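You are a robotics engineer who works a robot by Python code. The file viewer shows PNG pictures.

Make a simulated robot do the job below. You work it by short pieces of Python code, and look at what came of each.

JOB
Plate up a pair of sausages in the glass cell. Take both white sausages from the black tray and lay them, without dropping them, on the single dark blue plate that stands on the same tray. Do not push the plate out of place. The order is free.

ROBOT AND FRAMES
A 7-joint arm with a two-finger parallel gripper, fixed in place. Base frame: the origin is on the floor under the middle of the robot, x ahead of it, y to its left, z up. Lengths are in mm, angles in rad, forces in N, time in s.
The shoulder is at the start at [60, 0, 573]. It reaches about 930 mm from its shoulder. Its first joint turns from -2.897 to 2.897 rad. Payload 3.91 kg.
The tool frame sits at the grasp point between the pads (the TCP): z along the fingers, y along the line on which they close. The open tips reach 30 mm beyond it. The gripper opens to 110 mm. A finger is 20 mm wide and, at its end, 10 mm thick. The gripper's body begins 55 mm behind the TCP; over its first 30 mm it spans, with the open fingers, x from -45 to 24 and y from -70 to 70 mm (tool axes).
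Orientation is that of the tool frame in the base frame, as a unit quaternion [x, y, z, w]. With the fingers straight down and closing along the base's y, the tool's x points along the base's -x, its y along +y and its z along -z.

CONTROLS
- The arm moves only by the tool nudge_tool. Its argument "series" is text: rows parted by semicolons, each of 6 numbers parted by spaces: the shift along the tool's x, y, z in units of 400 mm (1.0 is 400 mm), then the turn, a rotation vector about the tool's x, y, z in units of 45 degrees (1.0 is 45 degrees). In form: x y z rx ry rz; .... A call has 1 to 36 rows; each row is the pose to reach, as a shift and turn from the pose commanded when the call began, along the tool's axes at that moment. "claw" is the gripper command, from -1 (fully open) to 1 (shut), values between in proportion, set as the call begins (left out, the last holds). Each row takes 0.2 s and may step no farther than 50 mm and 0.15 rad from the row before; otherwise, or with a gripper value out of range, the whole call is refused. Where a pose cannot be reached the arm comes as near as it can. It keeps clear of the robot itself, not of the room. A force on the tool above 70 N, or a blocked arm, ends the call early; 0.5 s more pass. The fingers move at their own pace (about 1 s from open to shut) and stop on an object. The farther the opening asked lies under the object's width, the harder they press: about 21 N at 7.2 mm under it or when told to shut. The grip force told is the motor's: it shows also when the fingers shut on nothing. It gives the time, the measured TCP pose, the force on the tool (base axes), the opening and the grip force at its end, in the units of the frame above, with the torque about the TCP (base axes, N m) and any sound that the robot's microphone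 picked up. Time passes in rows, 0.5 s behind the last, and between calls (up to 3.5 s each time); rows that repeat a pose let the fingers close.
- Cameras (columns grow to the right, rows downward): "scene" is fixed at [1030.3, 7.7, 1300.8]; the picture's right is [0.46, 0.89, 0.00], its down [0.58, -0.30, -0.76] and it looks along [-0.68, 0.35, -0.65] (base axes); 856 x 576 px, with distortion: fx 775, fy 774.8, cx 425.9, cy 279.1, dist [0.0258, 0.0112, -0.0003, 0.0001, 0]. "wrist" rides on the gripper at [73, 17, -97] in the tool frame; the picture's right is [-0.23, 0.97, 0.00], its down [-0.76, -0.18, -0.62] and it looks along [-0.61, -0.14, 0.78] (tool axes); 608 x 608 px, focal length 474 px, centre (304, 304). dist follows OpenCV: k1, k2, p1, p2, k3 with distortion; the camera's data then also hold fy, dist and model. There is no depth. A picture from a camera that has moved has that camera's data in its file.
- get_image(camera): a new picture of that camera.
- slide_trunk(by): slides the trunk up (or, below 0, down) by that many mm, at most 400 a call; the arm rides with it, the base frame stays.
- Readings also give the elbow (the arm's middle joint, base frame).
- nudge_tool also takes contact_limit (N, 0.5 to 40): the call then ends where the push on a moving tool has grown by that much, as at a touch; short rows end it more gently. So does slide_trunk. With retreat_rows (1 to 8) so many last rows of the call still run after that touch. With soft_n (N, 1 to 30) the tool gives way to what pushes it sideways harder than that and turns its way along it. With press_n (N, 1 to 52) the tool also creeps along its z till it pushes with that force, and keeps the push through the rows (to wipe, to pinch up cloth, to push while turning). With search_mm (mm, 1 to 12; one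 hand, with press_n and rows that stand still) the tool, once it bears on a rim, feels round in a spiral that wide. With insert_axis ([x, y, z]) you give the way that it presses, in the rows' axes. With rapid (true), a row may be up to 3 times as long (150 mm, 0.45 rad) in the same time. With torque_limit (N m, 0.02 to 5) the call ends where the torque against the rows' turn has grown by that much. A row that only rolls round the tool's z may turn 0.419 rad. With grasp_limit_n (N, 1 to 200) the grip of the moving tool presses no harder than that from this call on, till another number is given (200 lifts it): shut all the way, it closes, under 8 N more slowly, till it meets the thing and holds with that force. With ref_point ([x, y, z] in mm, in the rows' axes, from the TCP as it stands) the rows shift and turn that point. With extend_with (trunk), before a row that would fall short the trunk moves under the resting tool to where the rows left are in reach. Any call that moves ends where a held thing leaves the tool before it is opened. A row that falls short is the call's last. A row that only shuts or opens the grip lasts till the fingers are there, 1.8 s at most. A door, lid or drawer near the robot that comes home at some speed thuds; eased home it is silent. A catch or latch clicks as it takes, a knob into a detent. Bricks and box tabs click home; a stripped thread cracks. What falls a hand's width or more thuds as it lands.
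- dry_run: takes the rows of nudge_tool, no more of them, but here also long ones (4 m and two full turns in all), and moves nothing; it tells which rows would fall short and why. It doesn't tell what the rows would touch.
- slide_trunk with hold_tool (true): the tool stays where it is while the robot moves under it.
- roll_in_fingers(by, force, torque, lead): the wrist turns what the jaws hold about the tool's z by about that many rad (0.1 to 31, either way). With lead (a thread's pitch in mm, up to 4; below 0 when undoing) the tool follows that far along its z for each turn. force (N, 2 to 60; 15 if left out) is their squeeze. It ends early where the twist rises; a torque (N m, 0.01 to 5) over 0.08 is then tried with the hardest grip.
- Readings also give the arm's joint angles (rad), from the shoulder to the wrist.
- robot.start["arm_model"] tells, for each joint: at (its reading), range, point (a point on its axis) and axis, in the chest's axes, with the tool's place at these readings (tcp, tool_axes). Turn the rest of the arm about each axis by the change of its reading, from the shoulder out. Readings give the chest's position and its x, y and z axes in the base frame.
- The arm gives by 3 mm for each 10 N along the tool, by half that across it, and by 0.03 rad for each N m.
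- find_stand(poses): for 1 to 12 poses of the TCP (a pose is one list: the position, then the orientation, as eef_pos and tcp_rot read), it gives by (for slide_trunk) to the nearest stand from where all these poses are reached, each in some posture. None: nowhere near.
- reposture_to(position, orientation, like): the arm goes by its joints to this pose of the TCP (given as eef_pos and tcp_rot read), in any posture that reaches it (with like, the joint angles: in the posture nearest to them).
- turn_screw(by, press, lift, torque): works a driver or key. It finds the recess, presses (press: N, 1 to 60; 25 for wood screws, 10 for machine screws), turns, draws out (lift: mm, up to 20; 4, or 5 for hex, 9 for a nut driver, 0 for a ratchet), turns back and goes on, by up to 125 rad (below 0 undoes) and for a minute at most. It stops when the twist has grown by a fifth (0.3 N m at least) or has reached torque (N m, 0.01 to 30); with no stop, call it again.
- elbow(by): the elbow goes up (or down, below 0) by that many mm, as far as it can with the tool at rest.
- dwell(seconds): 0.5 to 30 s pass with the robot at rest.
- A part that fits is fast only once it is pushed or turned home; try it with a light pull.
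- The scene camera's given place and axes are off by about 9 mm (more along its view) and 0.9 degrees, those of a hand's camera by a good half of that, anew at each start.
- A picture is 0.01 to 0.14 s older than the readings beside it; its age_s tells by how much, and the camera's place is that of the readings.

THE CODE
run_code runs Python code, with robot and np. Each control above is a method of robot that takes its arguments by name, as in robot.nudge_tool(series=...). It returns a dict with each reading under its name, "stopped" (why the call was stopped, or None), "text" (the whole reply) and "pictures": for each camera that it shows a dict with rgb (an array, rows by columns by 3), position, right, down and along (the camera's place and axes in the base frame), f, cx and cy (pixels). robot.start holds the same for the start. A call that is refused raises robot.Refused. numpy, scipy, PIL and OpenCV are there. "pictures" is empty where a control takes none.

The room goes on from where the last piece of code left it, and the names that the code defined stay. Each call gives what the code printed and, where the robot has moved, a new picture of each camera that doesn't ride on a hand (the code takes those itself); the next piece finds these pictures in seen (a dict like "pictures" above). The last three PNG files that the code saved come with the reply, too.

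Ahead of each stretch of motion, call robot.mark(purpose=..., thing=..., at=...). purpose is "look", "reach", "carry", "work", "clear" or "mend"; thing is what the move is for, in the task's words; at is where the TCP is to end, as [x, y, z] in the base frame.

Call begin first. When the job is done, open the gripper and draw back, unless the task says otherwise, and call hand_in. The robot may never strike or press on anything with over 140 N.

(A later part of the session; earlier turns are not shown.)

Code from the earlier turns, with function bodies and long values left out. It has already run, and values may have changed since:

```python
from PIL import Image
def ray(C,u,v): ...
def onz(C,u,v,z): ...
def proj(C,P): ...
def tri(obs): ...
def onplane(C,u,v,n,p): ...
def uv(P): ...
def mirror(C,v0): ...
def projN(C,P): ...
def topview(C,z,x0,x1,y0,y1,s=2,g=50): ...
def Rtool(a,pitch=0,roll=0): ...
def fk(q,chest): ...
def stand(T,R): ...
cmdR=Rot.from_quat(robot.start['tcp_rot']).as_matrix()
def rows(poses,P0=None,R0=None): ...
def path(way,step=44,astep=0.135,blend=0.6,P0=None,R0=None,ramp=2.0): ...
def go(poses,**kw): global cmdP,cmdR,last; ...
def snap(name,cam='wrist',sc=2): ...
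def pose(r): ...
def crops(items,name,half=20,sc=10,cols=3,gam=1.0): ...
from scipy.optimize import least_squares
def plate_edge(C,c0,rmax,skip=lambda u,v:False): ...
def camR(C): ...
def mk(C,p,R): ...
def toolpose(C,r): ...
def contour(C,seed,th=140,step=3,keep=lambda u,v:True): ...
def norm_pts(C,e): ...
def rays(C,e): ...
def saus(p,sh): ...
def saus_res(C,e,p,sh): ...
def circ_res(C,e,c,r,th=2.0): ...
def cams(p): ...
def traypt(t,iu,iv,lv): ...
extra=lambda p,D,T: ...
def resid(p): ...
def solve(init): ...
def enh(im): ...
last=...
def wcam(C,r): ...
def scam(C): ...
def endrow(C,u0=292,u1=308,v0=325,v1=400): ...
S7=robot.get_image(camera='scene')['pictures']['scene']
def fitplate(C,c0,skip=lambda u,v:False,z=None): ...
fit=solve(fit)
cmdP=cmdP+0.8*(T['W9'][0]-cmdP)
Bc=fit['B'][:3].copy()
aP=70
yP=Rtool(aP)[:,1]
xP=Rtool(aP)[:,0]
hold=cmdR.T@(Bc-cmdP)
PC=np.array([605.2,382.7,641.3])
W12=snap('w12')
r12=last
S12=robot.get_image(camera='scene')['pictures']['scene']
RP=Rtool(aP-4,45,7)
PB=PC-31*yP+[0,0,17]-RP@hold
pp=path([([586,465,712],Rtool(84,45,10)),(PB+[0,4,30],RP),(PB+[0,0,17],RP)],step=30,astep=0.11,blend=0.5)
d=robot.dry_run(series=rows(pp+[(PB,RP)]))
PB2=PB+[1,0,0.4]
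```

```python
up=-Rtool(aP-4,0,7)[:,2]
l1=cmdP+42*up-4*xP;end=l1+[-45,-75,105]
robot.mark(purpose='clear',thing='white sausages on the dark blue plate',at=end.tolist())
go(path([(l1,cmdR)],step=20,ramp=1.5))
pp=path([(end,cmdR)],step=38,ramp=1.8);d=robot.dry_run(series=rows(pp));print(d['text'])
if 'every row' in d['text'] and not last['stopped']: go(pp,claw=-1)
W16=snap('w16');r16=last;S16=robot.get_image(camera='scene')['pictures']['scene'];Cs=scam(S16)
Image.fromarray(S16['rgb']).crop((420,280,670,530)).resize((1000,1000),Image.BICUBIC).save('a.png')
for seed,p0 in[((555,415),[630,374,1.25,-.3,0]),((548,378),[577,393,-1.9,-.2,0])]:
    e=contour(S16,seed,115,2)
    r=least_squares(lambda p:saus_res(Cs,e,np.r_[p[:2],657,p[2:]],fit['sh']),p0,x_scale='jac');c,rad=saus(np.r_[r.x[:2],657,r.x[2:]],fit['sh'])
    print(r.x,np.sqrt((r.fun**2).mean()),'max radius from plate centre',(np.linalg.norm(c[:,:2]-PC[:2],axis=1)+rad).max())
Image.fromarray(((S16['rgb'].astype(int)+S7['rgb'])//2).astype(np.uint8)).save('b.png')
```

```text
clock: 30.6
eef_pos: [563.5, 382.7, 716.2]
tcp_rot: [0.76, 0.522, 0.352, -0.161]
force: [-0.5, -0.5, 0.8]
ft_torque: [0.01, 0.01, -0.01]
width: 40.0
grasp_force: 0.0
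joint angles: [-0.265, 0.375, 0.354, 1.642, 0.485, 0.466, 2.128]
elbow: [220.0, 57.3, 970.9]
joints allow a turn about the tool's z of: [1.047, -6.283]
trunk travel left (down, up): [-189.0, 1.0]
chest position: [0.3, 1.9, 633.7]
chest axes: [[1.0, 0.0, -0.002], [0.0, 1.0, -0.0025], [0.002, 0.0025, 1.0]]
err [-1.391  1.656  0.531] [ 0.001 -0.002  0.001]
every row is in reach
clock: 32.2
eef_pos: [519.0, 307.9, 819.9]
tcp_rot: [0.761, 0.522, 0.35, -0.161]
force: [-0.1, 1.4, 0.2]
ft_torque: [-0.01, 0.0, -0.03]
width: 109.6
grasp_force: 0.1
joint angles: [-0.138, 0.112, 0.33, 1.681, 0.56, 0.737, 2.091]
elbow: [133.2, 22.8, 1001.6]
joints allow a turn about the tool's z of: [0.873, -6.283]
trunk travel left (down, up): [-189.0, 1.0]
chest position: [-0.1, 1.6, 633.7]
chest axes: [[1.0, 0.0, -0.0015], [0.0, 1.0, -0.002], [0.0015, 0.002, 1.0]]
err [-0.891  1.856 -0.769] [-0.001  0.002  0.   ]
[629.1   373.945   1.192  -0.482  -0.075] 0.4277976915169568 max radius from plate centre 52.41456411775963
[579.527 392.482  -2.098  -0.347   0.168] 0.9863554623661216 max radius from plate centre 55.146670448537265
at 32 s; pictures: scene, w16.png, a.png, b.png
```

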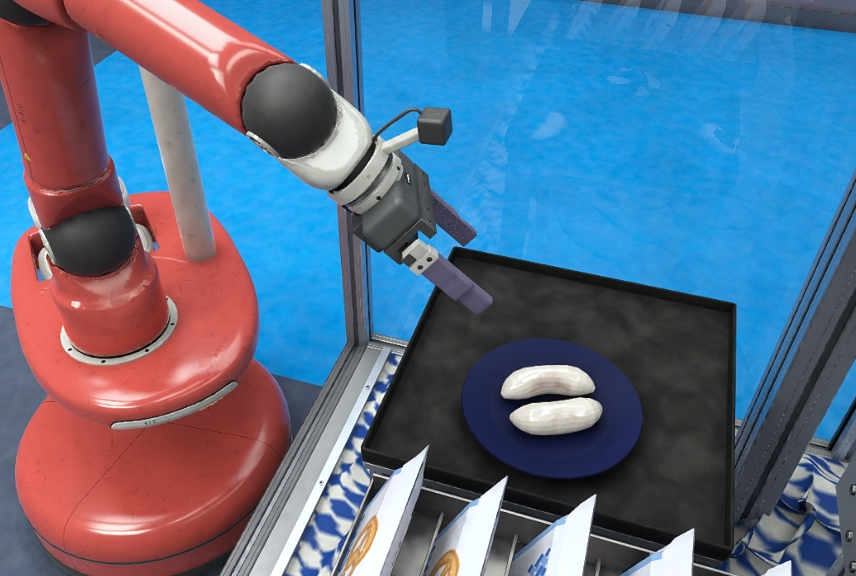

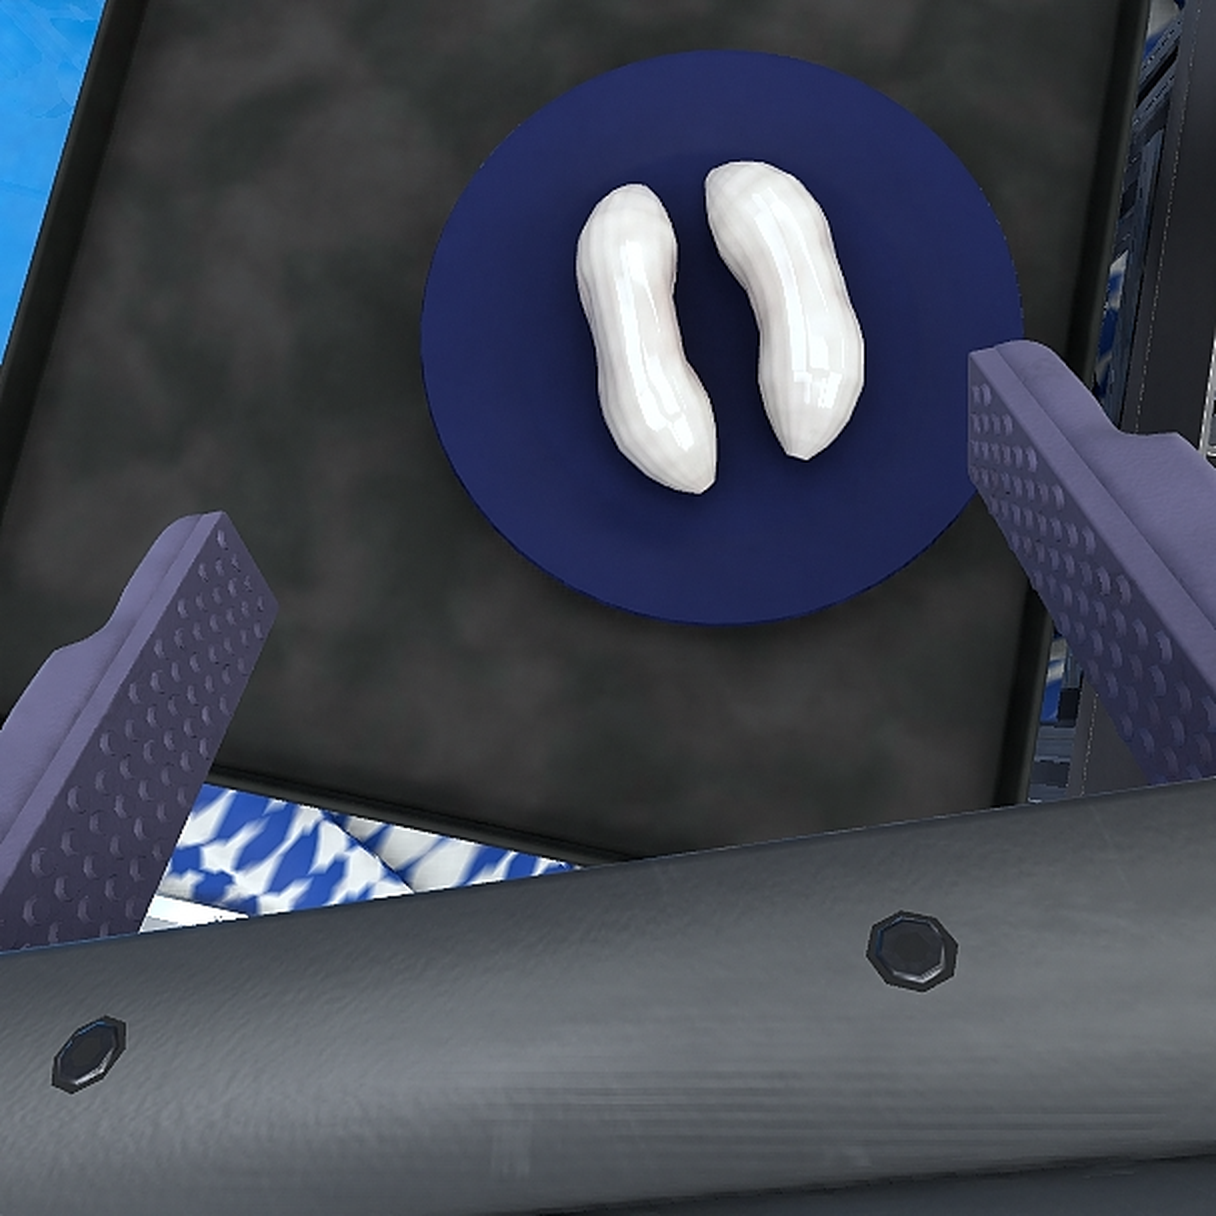

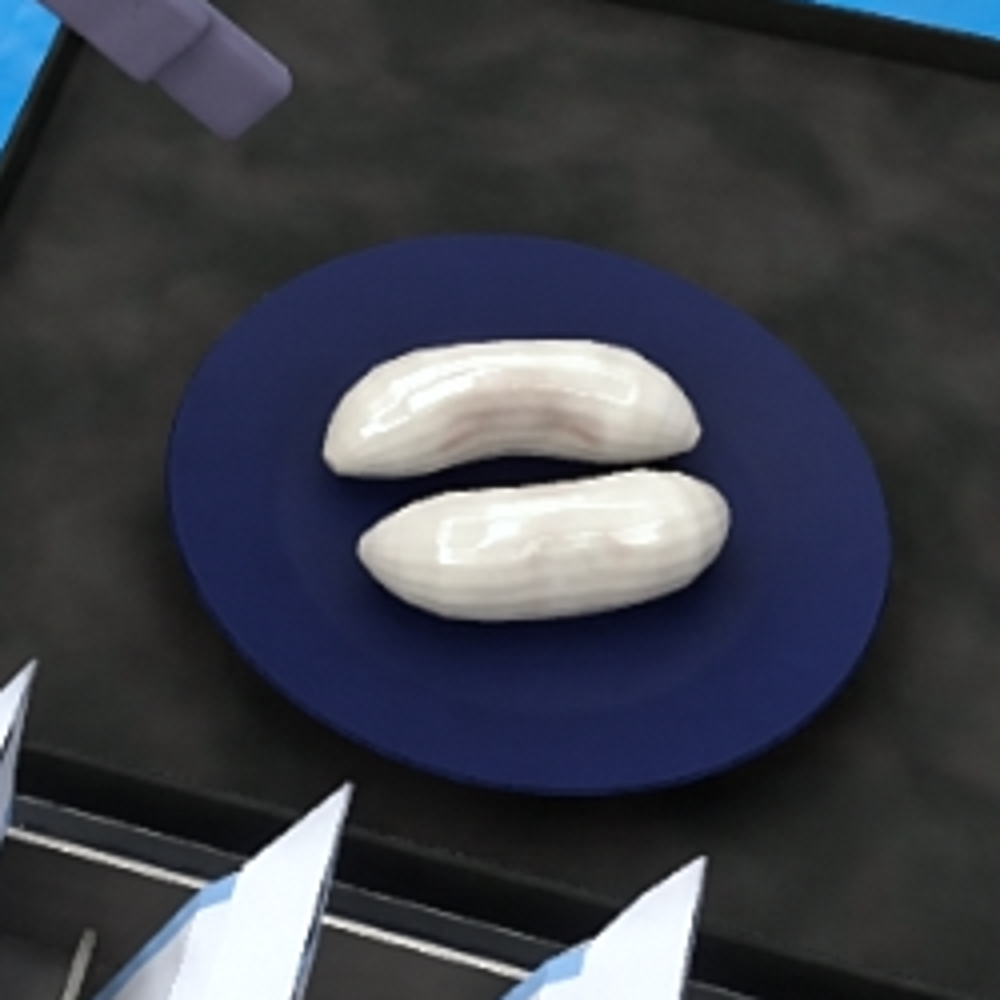

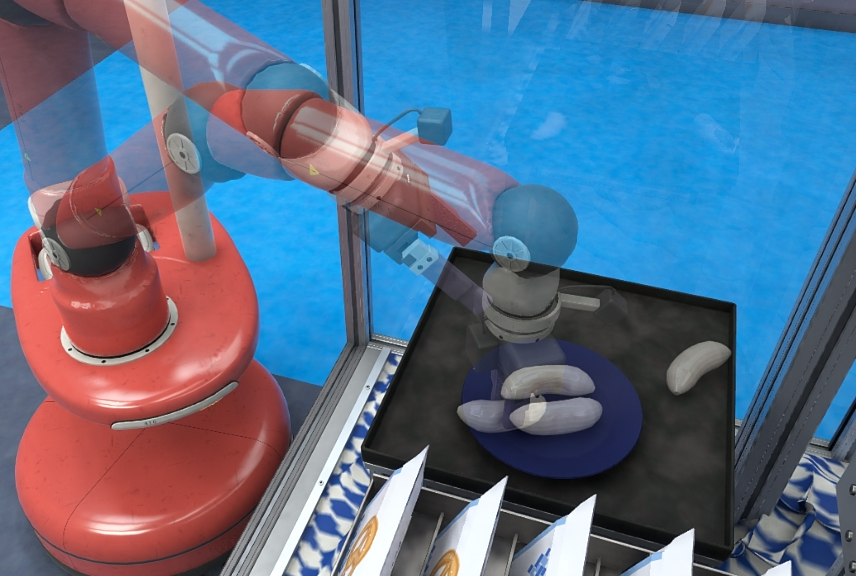

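Request:
hand_in()

```text
Handed in.
```

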